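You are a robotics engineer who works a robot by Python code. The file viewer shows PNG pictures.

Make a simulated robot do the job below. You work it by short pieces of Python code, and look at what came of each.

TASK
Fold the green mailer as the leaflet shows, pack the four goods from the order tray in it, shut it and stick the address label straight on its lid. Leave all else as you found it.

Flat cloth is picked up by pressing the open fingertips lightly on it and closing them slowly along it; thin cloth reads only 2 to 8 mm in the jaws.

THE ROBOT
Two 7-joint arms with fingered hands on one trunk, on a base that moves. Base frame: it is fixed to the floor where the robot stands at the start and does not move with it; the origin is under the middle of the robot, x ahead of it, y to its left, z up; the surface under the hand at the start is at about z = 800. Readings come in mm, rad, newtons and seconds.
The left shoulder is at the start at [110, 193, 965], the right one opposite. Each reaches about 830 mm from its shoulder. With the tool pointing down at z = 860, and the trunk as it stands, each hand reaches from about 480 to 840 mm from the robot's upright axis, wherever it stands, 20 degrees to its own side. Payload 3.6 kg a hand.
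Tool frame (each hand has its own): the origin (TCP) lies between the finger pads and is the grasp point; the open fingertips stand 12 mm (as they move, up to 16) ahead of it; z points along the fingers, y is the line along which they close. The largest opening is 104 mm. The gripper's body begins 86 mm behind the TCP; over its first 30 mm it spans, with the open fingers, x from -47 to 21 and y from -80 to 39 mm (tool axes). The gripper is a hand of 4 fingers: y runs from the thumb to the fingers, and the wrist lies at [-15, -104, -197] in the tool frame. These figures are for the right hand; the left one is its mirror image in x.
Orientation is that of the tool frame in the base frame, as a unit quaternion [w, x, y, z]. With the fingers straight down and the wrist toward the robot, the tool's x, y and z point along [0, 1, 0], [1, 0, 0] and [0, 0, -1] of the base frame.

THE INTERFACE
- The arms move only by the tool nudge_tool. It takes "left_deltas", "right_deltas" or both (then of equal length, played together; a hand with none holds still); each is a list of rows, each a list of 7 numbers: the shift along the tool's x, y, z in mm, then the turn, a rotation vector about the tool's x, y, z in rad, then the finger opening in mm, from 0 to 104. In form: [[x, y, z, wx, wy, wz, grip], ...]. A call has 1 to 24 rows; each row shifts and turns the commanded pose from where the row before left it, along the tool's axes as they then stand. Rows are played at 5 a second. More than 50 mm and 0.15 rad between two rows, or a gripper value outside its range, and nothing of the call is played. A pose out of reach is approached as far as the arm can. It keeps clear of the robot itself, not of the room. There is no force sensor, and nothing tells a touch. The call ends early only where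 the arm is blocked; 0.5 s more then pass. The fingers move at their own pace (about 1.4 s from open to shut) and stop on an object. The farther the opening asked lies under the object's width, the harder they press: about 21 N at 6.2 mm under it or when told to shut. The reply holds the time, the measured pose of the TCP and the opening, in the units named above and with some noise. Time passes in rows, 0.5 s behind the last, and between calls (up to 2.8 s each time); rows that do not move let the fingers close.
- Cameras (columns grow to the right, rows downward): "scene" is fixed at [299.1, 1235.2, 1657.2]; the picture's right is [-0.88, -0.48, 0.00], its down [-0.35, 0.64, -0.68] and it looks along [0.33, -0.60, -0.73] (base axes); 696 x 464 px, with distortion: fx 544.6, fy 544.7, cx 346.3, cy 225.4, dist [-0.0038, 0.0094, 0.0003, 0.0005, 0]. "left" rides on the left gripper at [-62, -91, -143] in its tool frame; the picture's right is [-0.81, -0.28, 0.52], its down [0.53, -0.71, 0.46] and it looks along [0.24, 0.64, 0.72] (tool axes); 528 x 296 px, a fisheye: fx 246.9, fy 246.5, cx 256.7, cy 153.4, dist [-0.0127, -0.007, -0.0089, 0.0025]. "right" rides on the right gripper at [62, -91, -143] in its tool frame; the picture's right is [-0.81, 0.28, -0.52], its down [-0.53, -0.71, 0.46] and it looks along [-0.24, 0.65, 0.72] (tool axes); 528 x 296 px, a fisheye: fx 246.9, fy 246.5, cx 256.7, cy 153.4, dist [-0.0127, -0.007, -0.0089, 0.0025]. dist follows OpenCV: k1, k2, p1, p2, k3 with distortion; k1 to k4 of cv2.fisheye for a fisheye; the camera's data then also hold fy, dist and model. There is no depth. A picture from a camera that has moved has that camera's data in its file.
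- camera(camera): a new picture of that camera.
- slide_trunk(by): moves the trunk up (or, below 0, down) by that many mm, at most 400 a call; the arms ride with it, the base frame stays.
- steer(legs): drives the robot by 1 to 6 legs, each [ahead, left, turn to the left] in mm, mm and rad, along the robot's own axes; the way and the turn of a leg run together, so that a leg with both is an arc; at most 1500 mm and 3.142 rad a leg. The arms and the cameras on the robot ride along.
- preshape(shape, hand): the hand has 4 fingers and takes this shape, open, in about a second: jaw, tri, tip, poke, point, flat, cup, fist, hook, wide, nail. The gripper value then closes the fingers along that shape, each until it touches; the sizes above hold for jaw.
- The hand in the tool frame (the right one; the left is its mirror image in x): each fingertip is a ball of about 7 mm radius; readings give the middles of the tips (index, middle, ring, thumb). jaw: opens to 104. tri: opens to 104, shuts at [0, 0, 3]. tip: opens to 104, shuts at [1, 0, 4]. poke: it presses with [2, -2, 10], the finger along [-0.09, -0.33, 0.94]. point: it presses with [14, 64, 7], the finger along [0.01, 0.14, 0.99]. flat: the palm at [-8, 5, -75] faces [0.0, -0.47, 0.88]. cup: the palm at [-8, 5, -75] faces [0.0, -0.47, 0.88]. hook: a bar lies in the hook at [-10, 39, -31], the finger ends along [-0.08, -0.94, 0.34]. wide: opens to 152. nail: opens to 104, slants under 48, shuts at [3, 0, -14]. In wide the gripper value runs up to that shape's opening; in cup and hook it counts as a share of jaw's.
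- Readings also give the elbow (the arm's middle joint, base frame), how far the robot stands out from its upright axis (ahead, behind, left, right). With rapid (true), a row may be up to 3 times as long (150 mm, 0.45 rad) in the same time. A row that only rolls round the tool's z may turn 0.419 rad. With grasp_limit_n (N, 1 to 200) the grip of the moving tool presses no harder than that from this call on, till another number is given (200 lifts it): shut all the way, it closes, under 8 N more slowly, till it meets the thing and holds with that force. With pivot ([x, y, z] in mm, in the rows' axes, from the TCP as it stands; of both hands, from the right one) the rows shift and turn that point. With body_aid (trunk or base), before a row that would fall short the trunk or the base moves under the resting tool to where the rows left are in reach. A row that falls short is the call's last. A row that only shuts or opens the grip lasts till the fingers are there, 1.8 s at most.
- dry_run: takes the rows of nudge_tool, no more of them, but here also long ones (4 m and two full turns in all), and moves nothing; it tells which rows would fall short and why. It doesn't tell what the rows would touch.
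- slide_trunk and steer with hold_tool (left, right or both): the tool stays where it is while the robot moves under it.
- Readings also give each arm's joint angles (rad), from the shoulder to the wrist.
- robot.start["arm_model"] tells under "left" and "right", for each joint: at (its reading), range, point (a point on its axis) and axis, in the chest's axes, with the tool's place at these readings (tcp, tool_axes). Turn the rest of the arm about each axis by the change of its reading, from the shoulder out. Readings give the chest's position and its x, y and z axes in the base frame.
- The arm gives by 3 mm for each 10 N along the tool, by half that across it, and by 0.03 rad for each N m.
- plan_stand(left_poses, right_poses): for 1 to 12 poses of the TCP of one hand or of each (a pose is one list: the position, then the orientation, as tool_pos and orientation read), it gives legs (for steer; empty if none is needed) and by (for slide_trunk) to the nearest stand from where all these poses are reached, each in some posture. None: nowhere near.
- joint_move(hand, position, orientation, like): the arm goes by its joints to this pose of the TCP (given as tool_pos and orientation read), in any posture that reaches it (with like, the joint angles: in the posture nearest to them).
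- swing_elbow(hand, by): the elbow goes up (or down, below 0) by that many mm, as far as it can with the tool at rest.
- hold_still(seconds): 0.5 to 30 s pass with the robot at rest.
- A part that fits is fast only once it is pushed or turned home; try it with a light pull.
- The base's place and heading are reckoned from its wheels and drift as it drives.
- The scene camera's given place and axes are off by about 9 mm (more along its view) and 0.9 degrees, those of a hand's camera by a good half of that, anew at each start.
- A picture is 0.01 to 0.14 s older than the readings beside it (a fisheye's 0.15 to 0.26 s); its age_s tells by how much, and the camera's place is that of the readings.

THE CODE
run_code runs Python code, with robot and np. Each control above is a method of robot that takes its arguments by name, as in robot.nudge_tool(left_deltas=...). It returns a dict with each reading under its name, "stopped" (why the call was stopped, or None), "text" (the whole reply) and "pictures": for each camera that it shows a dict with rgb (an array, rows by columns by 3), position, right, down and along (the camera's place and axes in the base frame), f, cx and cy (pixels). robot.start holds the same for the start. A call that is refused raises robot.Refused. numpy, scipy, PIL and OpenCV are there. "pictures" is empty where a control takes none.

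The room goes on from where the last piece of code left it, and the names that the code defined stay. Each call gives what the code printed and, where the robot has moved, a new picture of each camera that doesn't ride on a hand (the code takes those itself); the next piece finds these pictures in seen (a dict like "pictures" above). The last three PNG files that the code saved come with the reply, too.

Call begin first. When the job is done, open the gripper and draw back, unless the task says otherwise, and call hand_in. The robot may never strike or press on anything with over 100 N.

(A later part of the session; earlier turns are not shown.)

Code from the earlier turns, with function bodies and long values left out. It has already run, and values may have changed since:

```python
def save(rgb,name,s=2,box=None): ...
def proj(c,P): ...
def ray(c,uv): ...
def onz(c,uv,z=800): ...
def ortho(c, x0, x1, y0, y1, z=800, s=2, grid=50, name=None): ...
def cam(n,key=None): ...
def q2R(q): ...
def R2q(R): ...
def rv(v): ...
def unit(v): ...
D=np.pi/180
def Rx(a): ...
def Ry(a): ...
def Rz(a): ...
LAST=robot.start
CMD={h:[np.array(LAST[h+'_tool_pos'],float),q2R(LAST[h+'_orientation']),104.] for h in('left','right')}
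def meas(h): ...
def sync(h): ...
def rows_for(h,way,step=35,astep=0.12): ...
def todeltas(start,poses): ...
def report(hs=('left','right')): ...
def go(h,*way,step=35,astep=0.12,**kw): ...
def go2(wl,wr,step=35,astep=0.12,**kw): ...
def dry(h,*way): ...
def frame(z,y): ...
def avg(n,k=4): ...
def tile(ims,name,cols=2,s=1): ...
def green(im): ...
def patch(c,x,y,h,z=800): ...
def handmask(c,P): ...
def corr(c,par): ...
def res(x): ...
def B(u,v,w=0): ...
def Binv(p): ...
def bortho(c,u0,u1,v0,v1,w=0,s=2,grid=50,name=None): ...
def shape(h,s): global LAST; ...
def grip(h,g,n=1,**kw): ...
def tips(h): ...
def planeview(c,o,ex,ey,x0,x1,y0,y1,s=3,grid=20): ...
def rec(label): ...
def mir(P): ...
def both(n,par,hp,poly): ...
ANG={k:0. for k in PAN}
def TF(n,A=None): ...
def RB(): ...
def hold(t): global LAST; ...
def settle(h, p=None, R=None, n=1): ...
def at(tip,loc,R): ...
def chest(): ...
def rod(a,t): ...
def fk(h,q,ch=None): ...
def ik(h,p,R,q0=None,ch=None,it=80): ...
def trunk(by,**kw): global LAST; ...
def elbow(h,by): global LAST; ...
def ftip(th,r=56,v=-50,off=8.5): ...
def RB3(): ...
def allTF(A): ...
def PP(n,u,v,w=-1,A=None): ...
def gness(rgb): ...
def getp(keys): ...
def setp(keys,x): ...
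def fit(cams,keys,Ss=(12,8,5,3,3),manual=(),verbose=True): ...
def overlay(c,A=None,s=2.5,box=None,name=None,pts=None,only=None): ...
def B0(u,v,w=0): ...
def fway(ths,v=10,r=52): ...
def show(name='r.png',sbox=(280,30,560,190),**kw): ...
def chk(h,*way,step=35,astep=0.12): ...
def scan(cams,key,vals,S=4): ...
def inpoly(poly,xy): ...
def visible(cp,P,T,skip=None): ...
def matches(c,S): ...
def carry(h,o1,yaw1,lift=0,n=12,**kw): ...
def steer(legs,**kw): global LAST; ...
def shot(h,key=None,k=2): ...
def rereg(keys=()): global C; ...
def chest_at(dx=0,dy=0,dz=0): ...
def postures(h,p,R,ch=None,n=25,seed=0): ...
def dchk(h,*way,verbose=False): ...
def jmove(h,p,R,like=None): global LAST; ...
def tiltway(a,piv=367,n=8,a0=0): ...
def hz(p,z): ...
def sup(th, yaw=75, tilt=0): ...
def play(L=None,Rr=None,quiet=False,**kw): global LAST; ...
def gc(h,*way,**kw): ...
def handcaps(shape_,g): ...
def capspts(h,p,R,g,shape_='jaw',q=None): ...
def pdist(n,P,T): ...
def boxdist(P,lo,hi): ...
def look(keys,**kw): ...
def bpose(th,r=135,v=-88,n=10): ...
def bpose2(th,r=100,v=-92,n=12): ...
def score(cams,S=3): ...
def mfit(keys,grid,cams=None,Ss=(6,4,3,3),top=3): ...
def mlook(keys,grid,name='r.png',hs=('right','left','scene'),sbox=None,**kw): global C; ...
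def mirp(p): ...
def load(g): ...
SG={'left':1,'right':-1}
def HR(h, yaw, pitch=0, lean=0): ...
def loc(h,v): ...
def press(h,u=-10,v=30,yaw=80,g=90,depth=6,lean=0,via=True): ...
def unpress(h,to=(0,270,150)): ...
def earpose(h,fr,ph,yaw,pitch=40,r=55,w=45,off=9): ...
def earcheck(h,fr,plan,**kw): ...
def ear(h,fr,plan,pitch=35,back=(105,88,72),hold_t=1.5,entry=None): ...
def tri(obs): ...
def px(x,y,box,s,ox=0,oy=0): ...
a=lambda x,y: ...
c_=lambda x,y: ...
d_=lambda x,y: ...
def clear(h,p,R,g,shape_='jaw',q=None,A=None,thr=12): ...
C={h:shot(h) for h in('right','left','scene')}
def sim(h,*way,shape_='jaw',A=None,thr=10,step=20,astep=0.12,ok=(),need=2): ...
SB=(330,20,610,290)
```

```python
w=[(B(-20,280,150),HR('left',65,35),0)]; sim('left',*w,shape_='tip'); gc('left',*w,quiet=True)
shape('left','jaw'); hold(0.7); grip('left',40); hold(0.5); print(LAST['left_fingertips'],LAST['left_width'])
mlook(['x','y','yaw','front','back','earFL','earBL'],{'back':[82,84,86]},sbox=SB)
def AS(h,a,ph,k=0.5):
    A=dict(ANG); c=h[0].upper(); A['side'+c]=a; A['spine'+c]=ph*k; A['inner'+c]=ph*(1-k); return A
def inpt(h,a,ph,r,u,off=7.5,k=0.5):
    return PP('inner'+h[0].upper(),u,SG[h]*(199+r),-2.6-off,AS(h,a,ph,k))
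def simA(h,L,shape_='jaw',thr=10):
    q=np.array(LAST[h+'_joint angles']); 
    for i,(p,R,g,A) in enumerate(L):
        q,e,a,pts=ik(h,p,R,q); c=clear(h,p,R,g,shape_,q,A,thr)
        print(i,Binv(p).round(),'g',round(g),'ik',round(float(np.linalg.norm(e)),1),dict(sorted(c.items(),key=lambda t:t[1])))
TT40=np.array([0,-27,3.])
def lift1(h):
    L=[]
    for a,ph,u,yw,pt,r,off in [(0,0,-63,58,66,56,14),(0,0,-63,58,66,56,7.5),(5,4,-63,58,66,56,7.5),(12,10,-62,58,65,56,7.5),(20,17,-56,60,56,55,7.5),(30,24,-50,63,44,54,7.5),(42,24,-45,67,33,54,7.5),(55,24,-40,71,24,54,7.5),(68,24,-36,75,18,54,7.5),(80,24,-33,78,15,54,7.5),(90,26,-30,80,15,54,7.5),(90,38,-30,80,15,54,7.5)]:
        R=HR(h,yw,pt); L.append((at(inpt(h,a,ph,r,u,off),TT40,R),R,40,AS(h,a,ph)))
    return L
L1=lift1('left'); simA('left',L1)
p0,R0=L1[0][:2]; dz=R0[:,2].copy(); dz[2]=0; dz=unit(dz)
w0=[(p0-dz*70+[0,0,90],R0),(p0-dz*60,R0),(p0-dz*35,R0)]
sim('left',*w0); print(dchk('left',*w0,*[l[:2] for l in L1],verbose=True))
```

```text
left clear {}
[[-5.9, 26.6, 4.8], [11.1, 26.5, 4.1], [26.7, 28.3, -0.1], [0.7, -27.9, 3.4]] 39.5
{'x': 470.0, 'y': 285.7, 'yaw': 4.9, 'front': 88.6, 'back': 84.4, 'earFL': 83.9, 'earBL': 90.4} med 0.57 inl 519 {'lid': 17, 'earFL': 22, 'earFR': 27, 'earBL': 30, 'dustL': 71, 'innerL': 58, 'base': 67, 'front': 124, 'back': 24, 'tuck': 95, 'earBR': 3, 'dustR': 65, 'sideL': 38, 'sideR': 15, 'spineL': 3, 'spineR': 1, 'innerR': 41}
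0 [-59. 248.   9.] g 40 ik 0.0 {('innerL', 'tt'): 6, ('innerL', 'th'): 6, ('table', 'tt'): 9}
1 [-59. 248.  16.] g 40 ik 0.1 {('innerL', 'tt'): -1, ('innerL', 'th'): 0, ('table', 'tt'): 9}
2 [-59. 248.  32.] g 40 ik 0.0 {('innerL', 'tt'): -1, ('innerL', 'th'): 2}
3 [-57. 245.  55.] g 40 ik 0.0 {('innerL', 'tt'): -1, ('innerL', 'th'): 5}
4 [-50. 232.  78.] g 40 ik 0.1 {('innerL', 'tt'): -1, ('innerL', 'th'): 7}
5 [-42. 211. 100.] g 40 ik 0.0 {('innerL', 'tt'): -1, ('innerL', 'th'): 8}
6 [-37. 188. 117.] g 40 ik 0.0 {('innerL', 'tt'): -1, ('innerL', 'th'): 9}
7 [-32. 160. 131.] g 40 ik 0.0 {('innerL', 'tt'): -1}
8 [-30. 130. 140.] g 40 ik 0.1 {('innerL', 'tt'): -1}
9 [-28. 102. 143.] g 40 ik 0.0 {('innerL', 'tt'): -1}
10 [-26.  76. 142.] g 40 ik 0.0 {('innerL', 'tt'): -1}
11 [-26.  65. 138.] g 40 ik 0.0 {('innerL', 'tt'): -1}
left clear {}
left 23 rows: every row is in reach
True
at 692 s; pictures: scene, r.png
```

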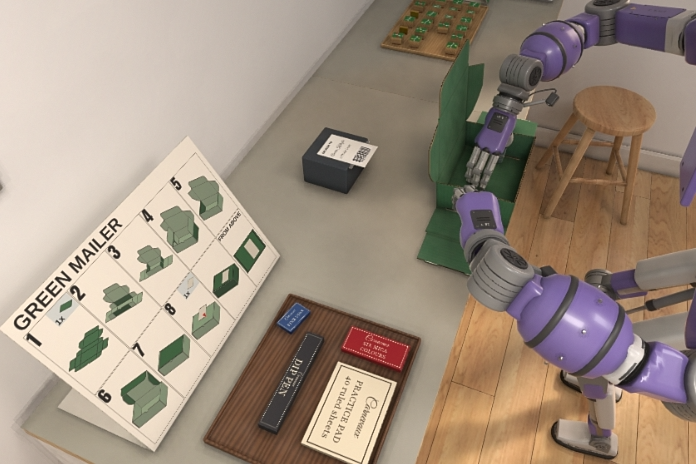

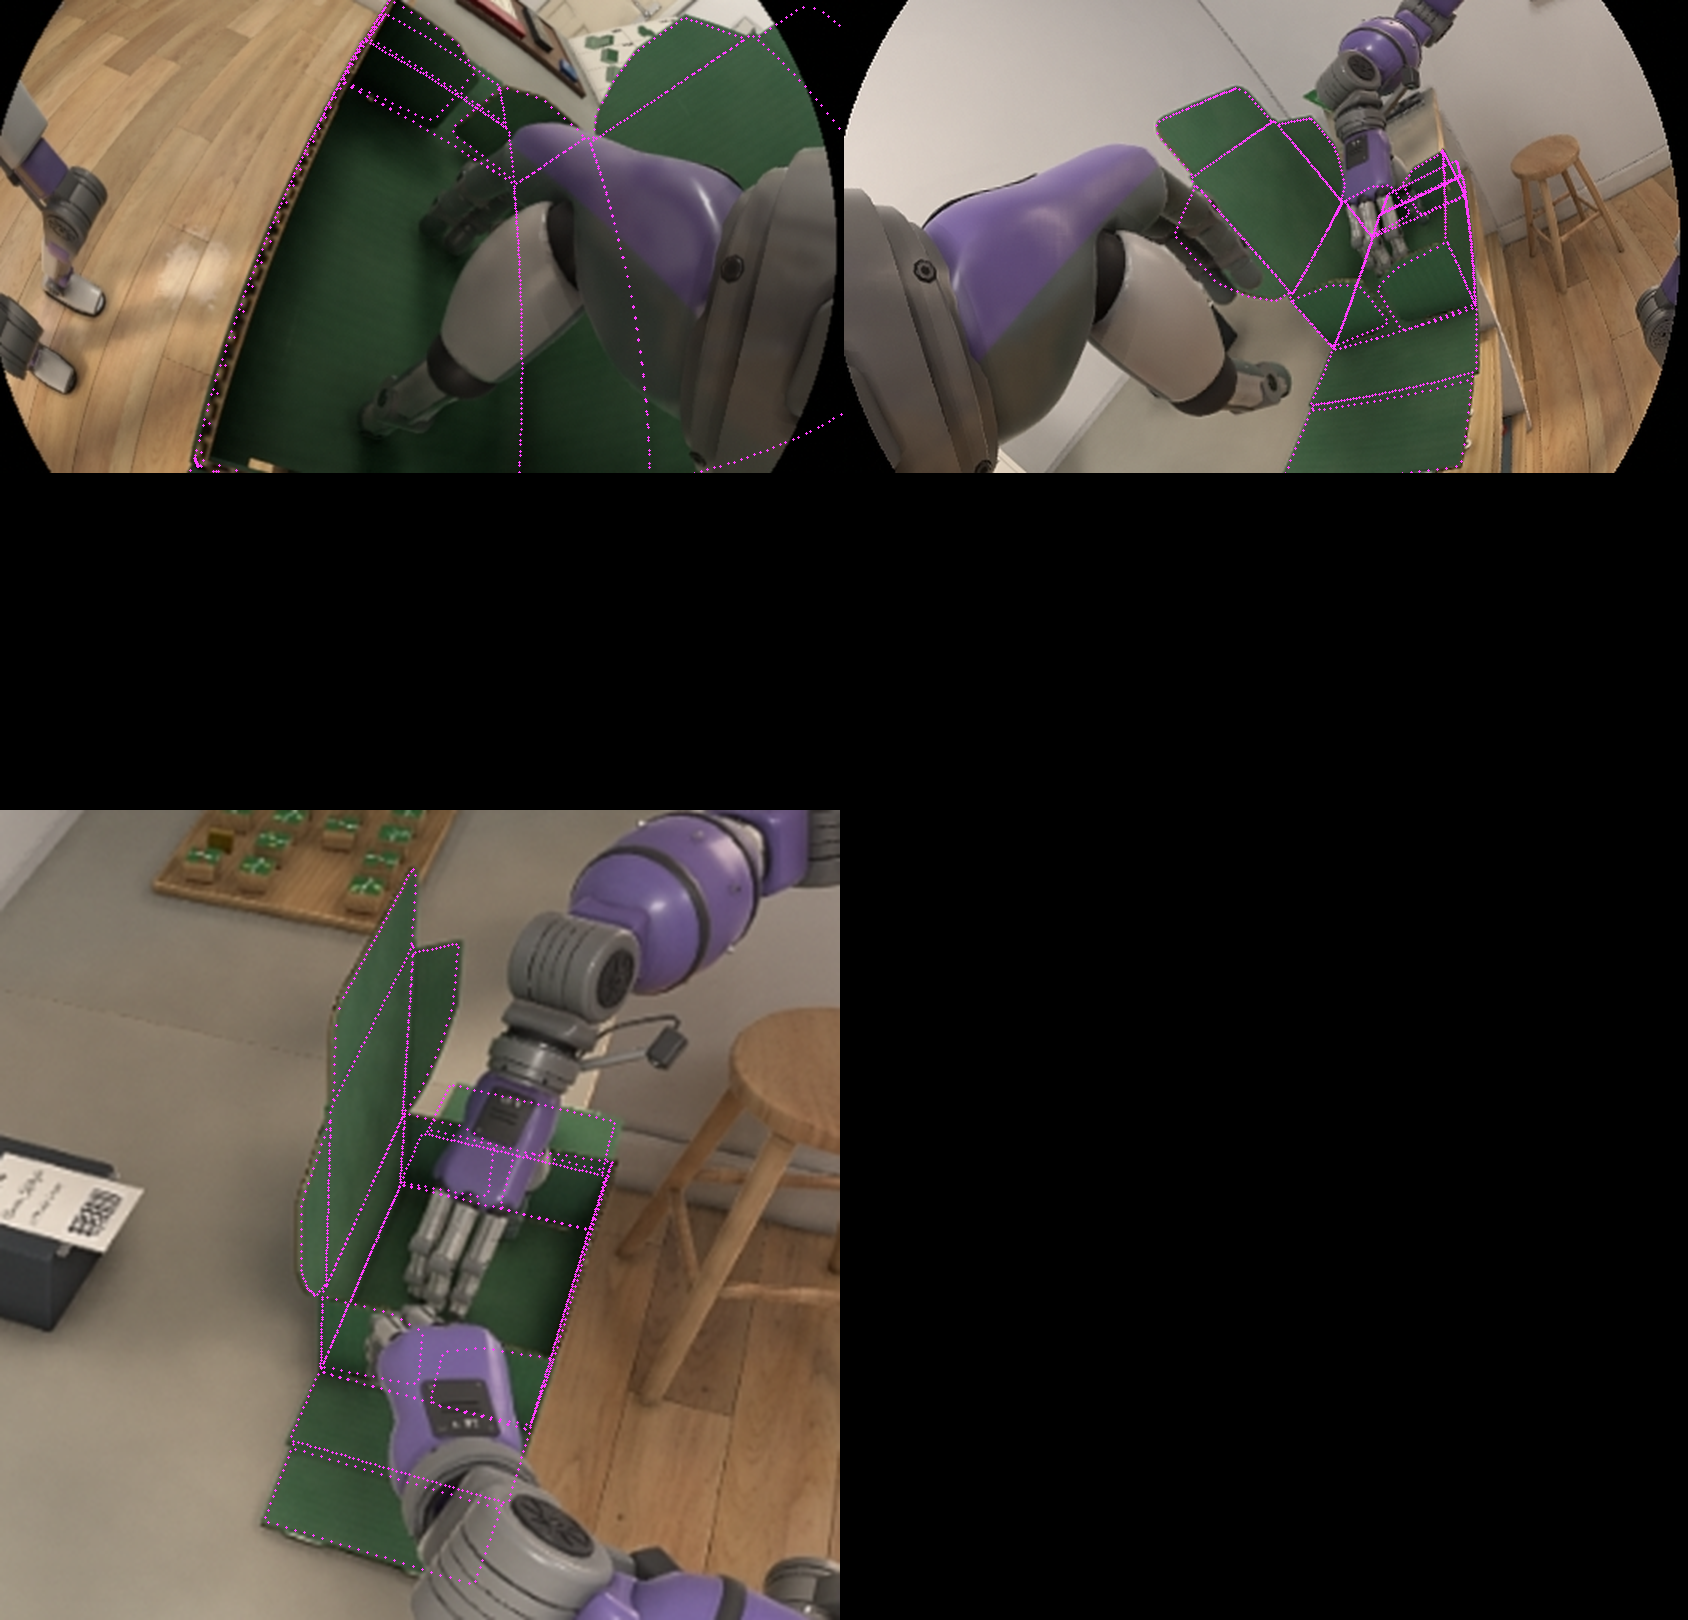

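```python
go('left',*w0,step=25,quiet=True); settle('left'); report(['left']); print(Binv(tips('left')))
c=shot('left'); C['left']=c; C['scene']=shot('scene'); C['right']=shot('right')
edge=np.array([[425-(y-293)*np.tan(5.8*D),y,800] for y in range(300,700,25)])
show(sbox=SB,pts=edge)
```

```text
left pos [369.4 557.5 812.6] err [-0.16  1.7   1.01] rot err [-0.32 -0.27  0.36] w 39.5 J [ 0.26  0.47  0.41  1.54  2.36 -1.44 -1.72] elb [  4. 595. 855.]
[[-74.14 263.53  32.76]
 [-60.14 273.21  32.95]
 [-48.64 284.2   36.29]
 [-80.9  286.58 -16.63]]
at 695 s; pictures: scene, r.png
```

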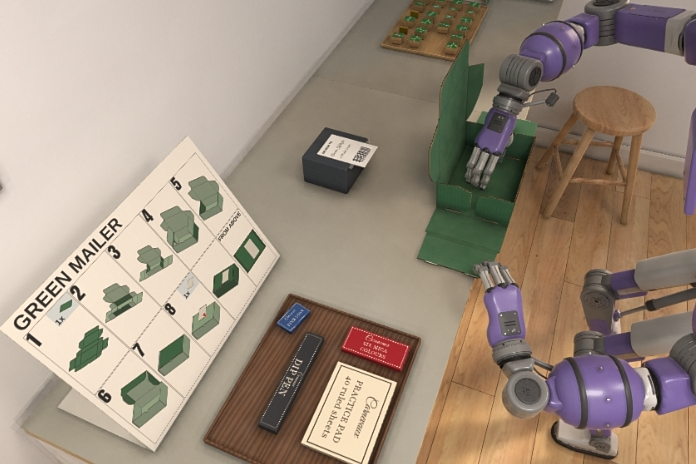

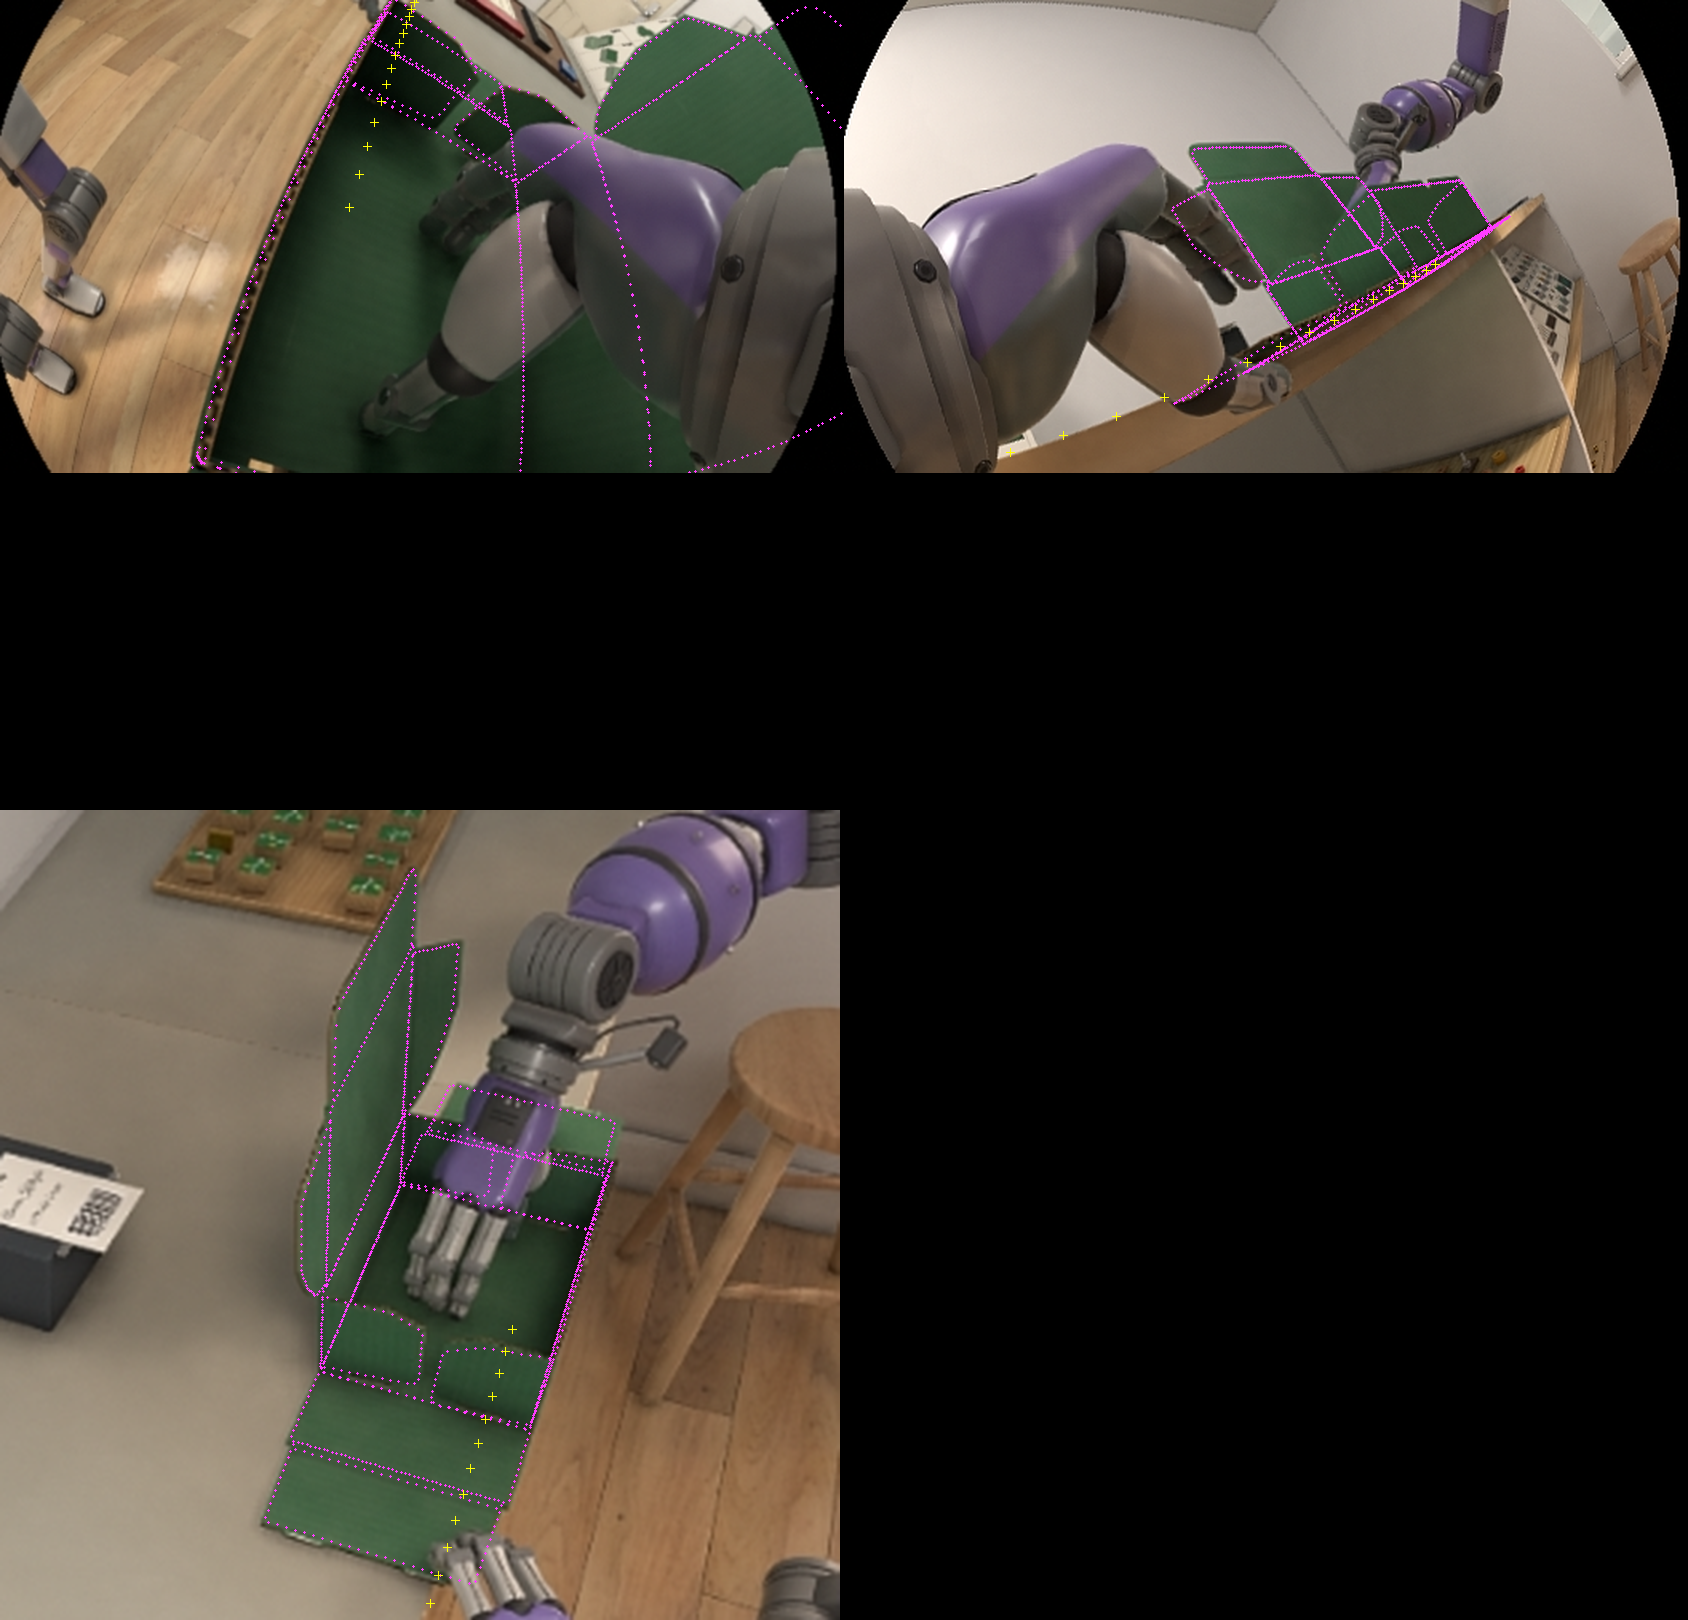

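```python
go('left',L1[0][:2],step=12,quiet=True); print(Binv(tips('left'))[3])
go('left',*[l[:2] for l in L1[1:7]],step=12,astep=0.08)
ANG.update(sideL=42,spineL=12,innerL=12)
mlook(['x','y','yaw','sideL','spineL','innerL'],{'sideL':[30,36,42,48,54],'innerL':[0,12,24,36]},sbox=SB)
```

```text
[-62.74 255.   -15.41]
left pos [417.3 470.8 919.6] err [-0.11  0.89  0.27] rot err [ 0.1  -0.2   0.33] w 39.5 J [ 0.5   0.99  0.08  2.11  1.95 -0.99 -0.89] elb [ 69. 710. 953.]
{'x': 471.8, 'y': 285.6, 'yaw': 4.2, 'sideL': 44.6, 'spineL': 2.1, 'innerL': 14.6} med 0.46 inl 476 {'front': 102, 'lid': 13, 'earBL': 17, 'dustL': 63, 'sideR': 21, 'innerL': 90, 'base': 58, 'back': 8, 'tuck': 90, 'earFL': 17, 'earFR': 26, 'earBR': 6, 'dustR': 56, 'sideL': 13, 'spineL': 26, 'spineR': 1, 'innerR': 40}
at 699 s; pictures: scene, r.png
```

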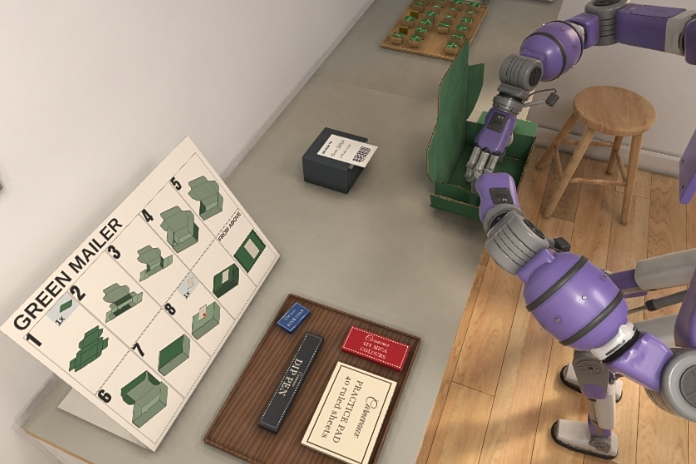

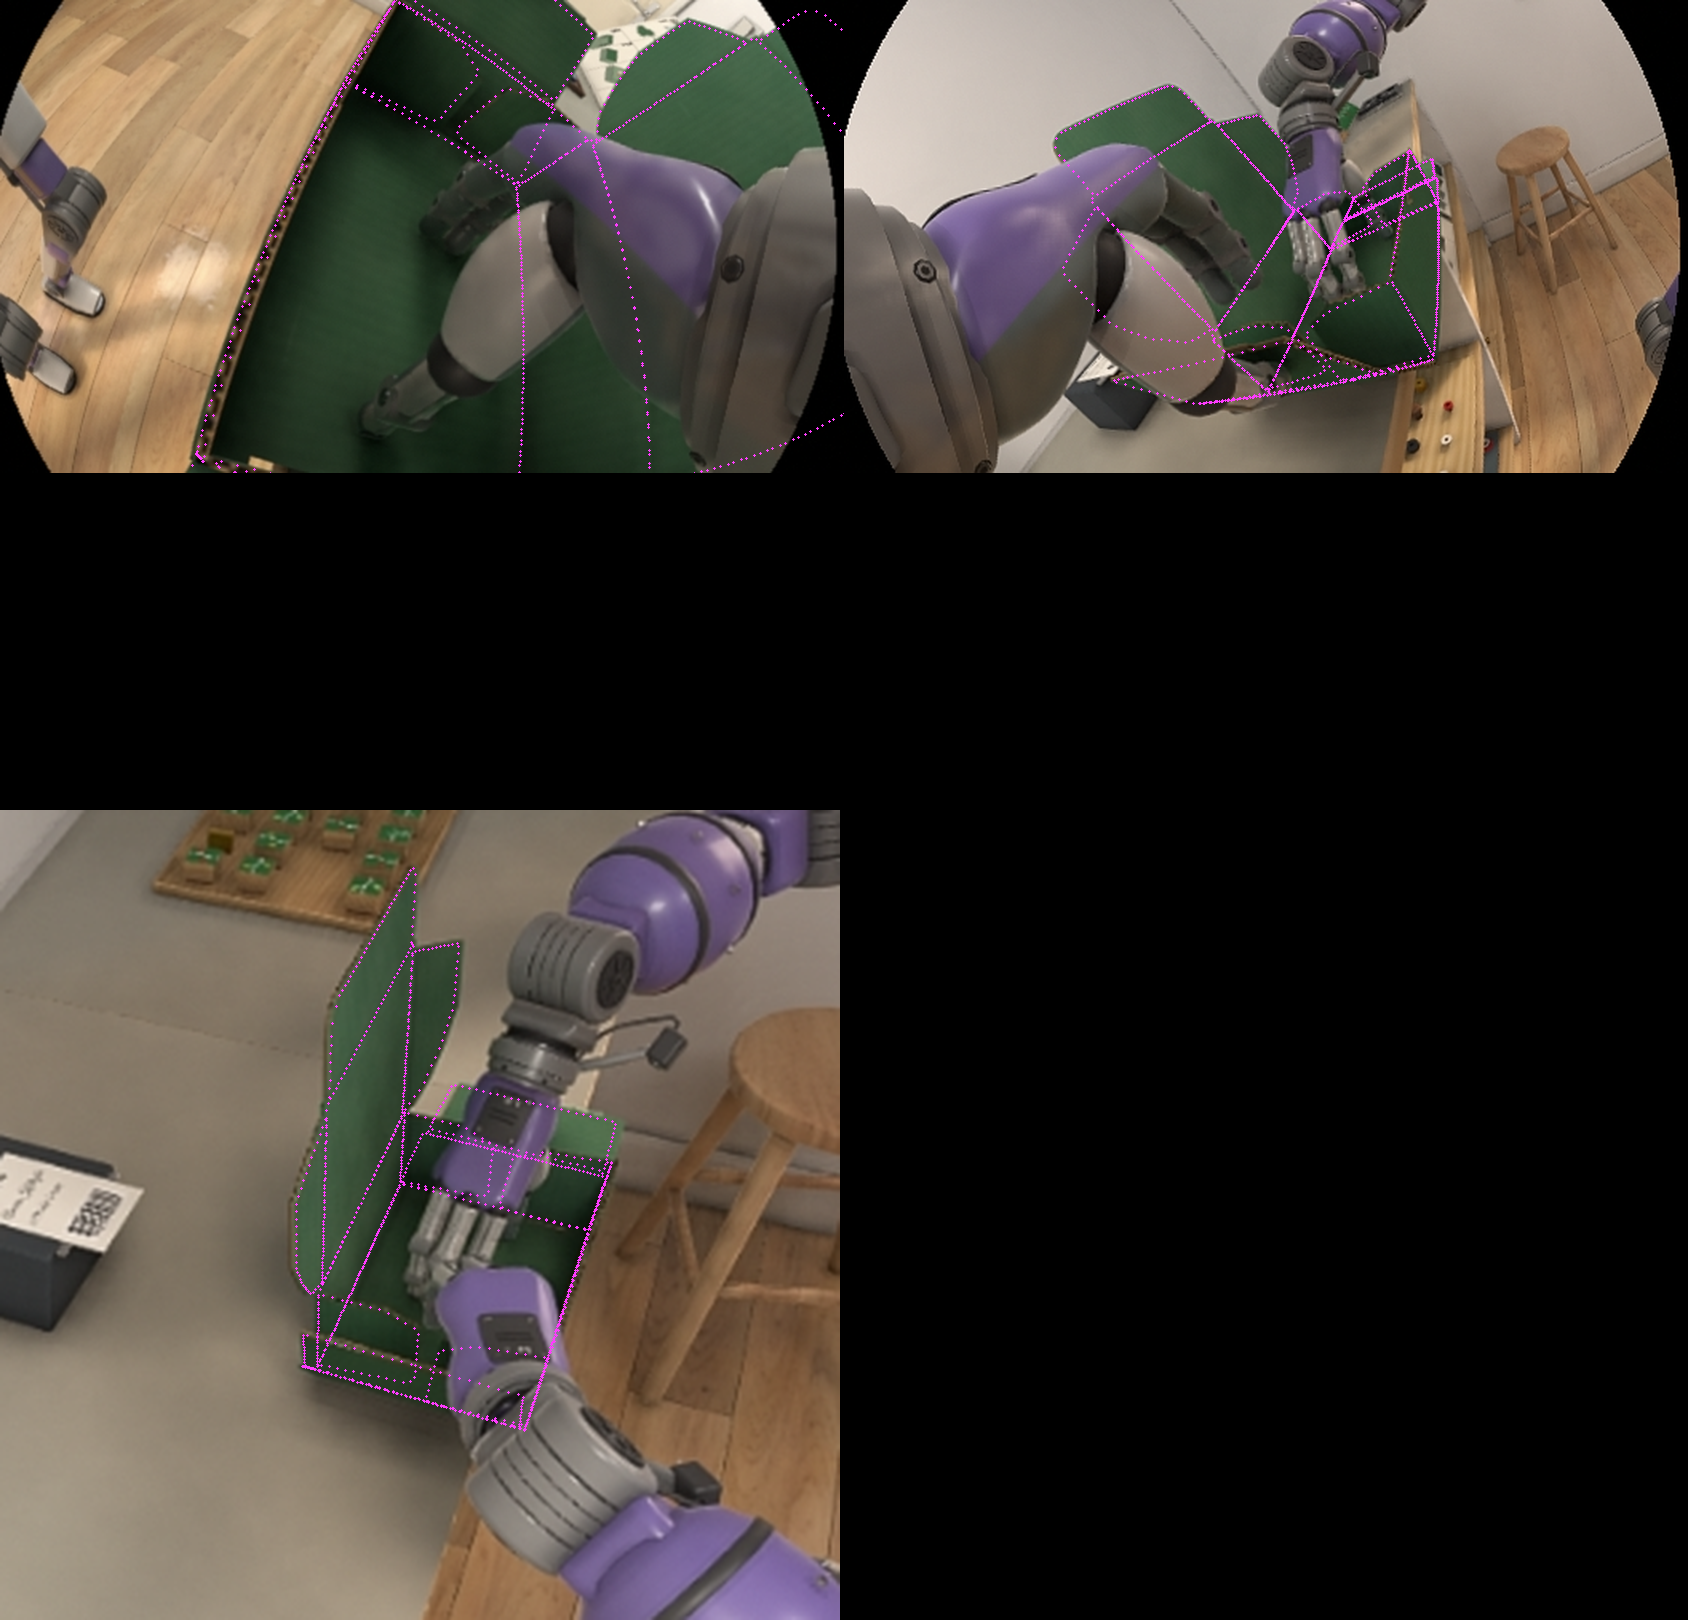

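```python
go('right',(CMD['right'][0]-[0,0,2],None))
L1=lift1('left')
go('left',*[l[:2] for l in L1[7:]],step=12,astep=0.08)
ANG.update(sideL=90,spineL=15,innerL=20)
mlook(['x','y','yaw','sideL','spineL','innerL'],{'sideL':[80,85,90],'innerL':[0,12,24,36]},sbox=SB)
```

```text
right pos [467.9 258.6 812.4] err [ 0.2 -0.1  3.8] rot err [ 0.21 -0.35 -0.23] w 89.6 J [ 1.72  0.8  -1.45  1.94  1.43 -0.87 -0.31] elb [ 354. -112. 1036.]
left pos [441.6 349.8 942.5] err [0.07 1.49 2.54] rot err [ 0.43 -0.21  0.56] w 40.9 J [ 1.3   0.75 -0.59  2.09  1.57 -1.29 -0.42] elb [229. 666. 964.]
{'x': 471.0, 'y': 288.5, 'yaw': 4.0, 'sideL': 92.0, 'spineL': 3.0, 'innerL': 29.1} med 0.54 inl 361 {'front': 84, 'lid': 10, 'dustL': 40, 'sideL': 41, 'sideR': 13, 'spineL': 2, 'innerL': 14, 'base': 49, 'tuck': 78, 'earFL': 10, 'earFR': 3, 'dustR': 46, 'spineR': 1, 'innerR': 43, 'back': 12, 'earBL': 11, 'earBR': 3}
at 703 s; pictures: scene, r.png
```

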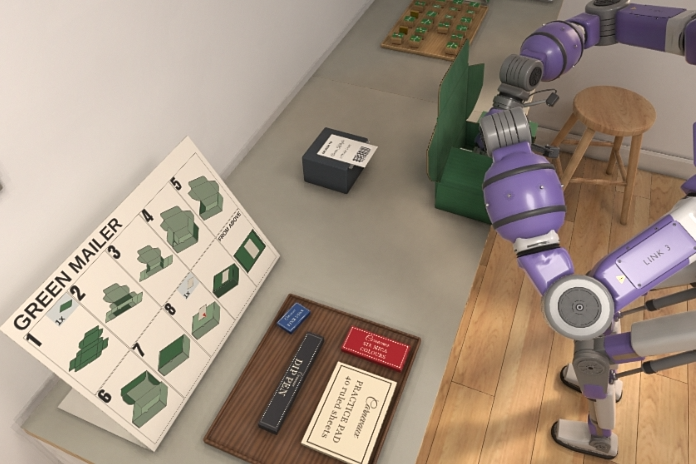

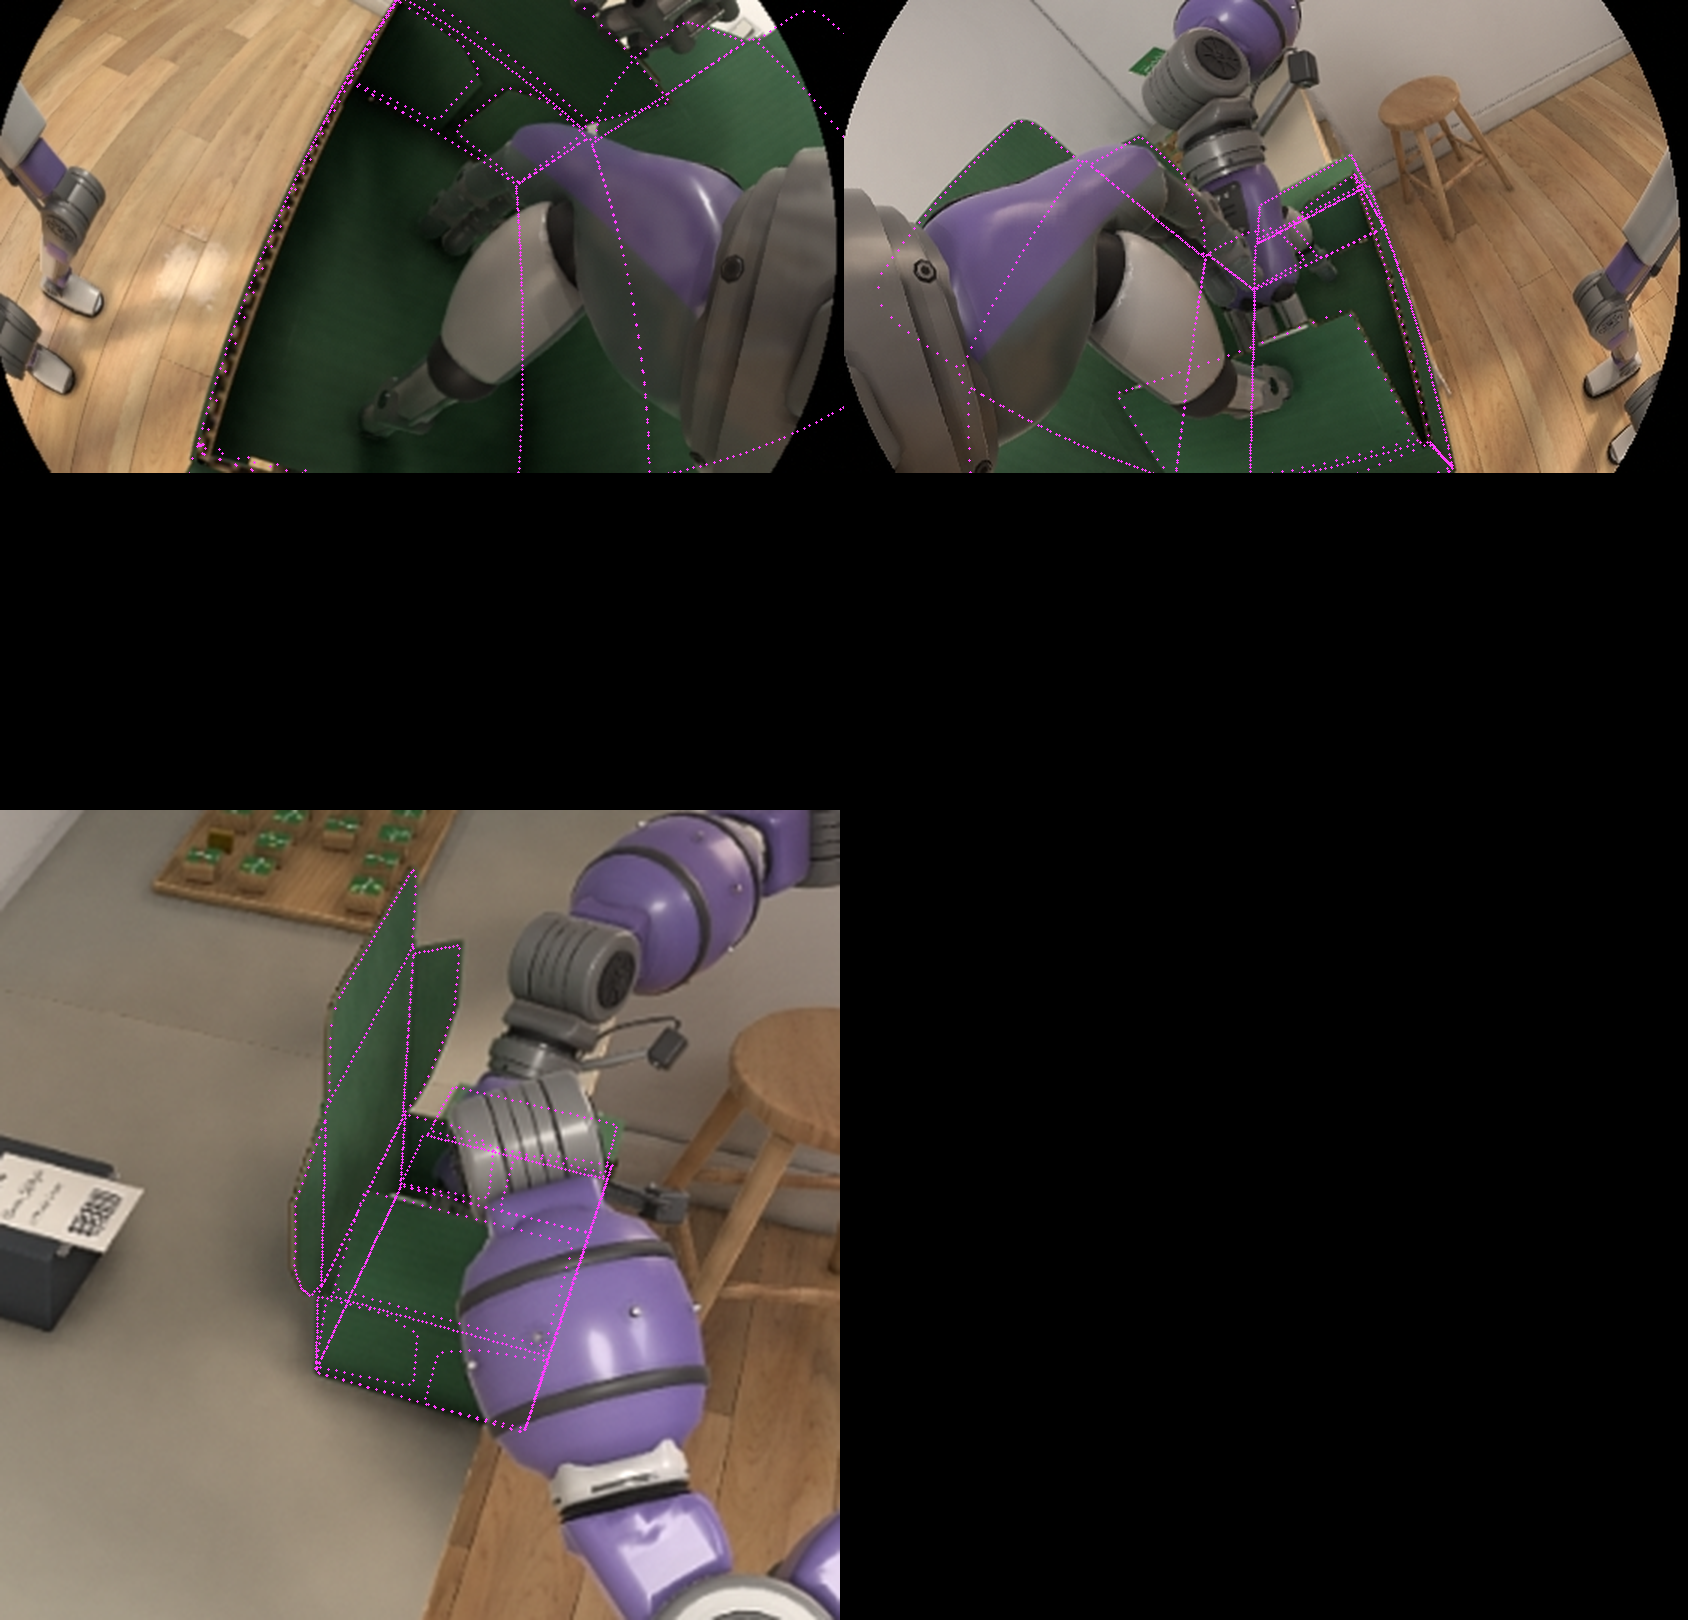

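```python
def rel1(h):
    L=[]
    for a,ph,u,yw,pt,r,off in [(84,20,-30,80,15,54,7.5),(74,10,-30,80,16,54,7.5),(64,2,-30,80,22,54,7.5),(57,0,-30,80,28,54,9),(57,0,-30,80,28,105,9)]:
        R=HR(h,yw,pt); L.append((at(inpt(h,a,ph,r,u,off),TT40,R),R,40))
    return L
gc('left',*rel1('left'),step=12,astep=0.08)
gc('left',(B(-25,250,185),HR('left',80,35),104),quiet=True)
ANG.update(sideL=62,spineL=0,innerL=2)
mlook(['x','y','yaw','sideL','spineL','innerL','front','back'],{'sideL':[55,62,70,80],'innerL':[0,8,16]},sbox=SB)
```

```text
left pos [430.9 493.2 968.3] err [0.22 0.89 1.46] rot err [ 0.04 -0.2   0.41] w 40.8 J [ 0.96  1.04 -0.16  1.89  2.11 -1.31 -0.95] elb [133. 725. 989.]
{'x': 471.7, 'y': 287.3, 'yaw': 4.0, 'sideL': 59.4, 'spineL': -8.4, 'innerL': 11.3, 'front': 88.6, 'back': 84.3} med 0.49 inl 484 {'front': 127, 'lid': 12, 'earBL': 2, 'dustL': 63, 'sideL': 68, 'sideR': 22, 'spineL': 4, 'innerL': 56, 'base': 93, 'tuck': 67, 'earFL': 23, 'earFR': 31, 'dustR': 65, 'spineR': 1, 'innerR': 35, 'back': 1, 'earBR': 3}
at 708 s; pictures: scene, r.png
```

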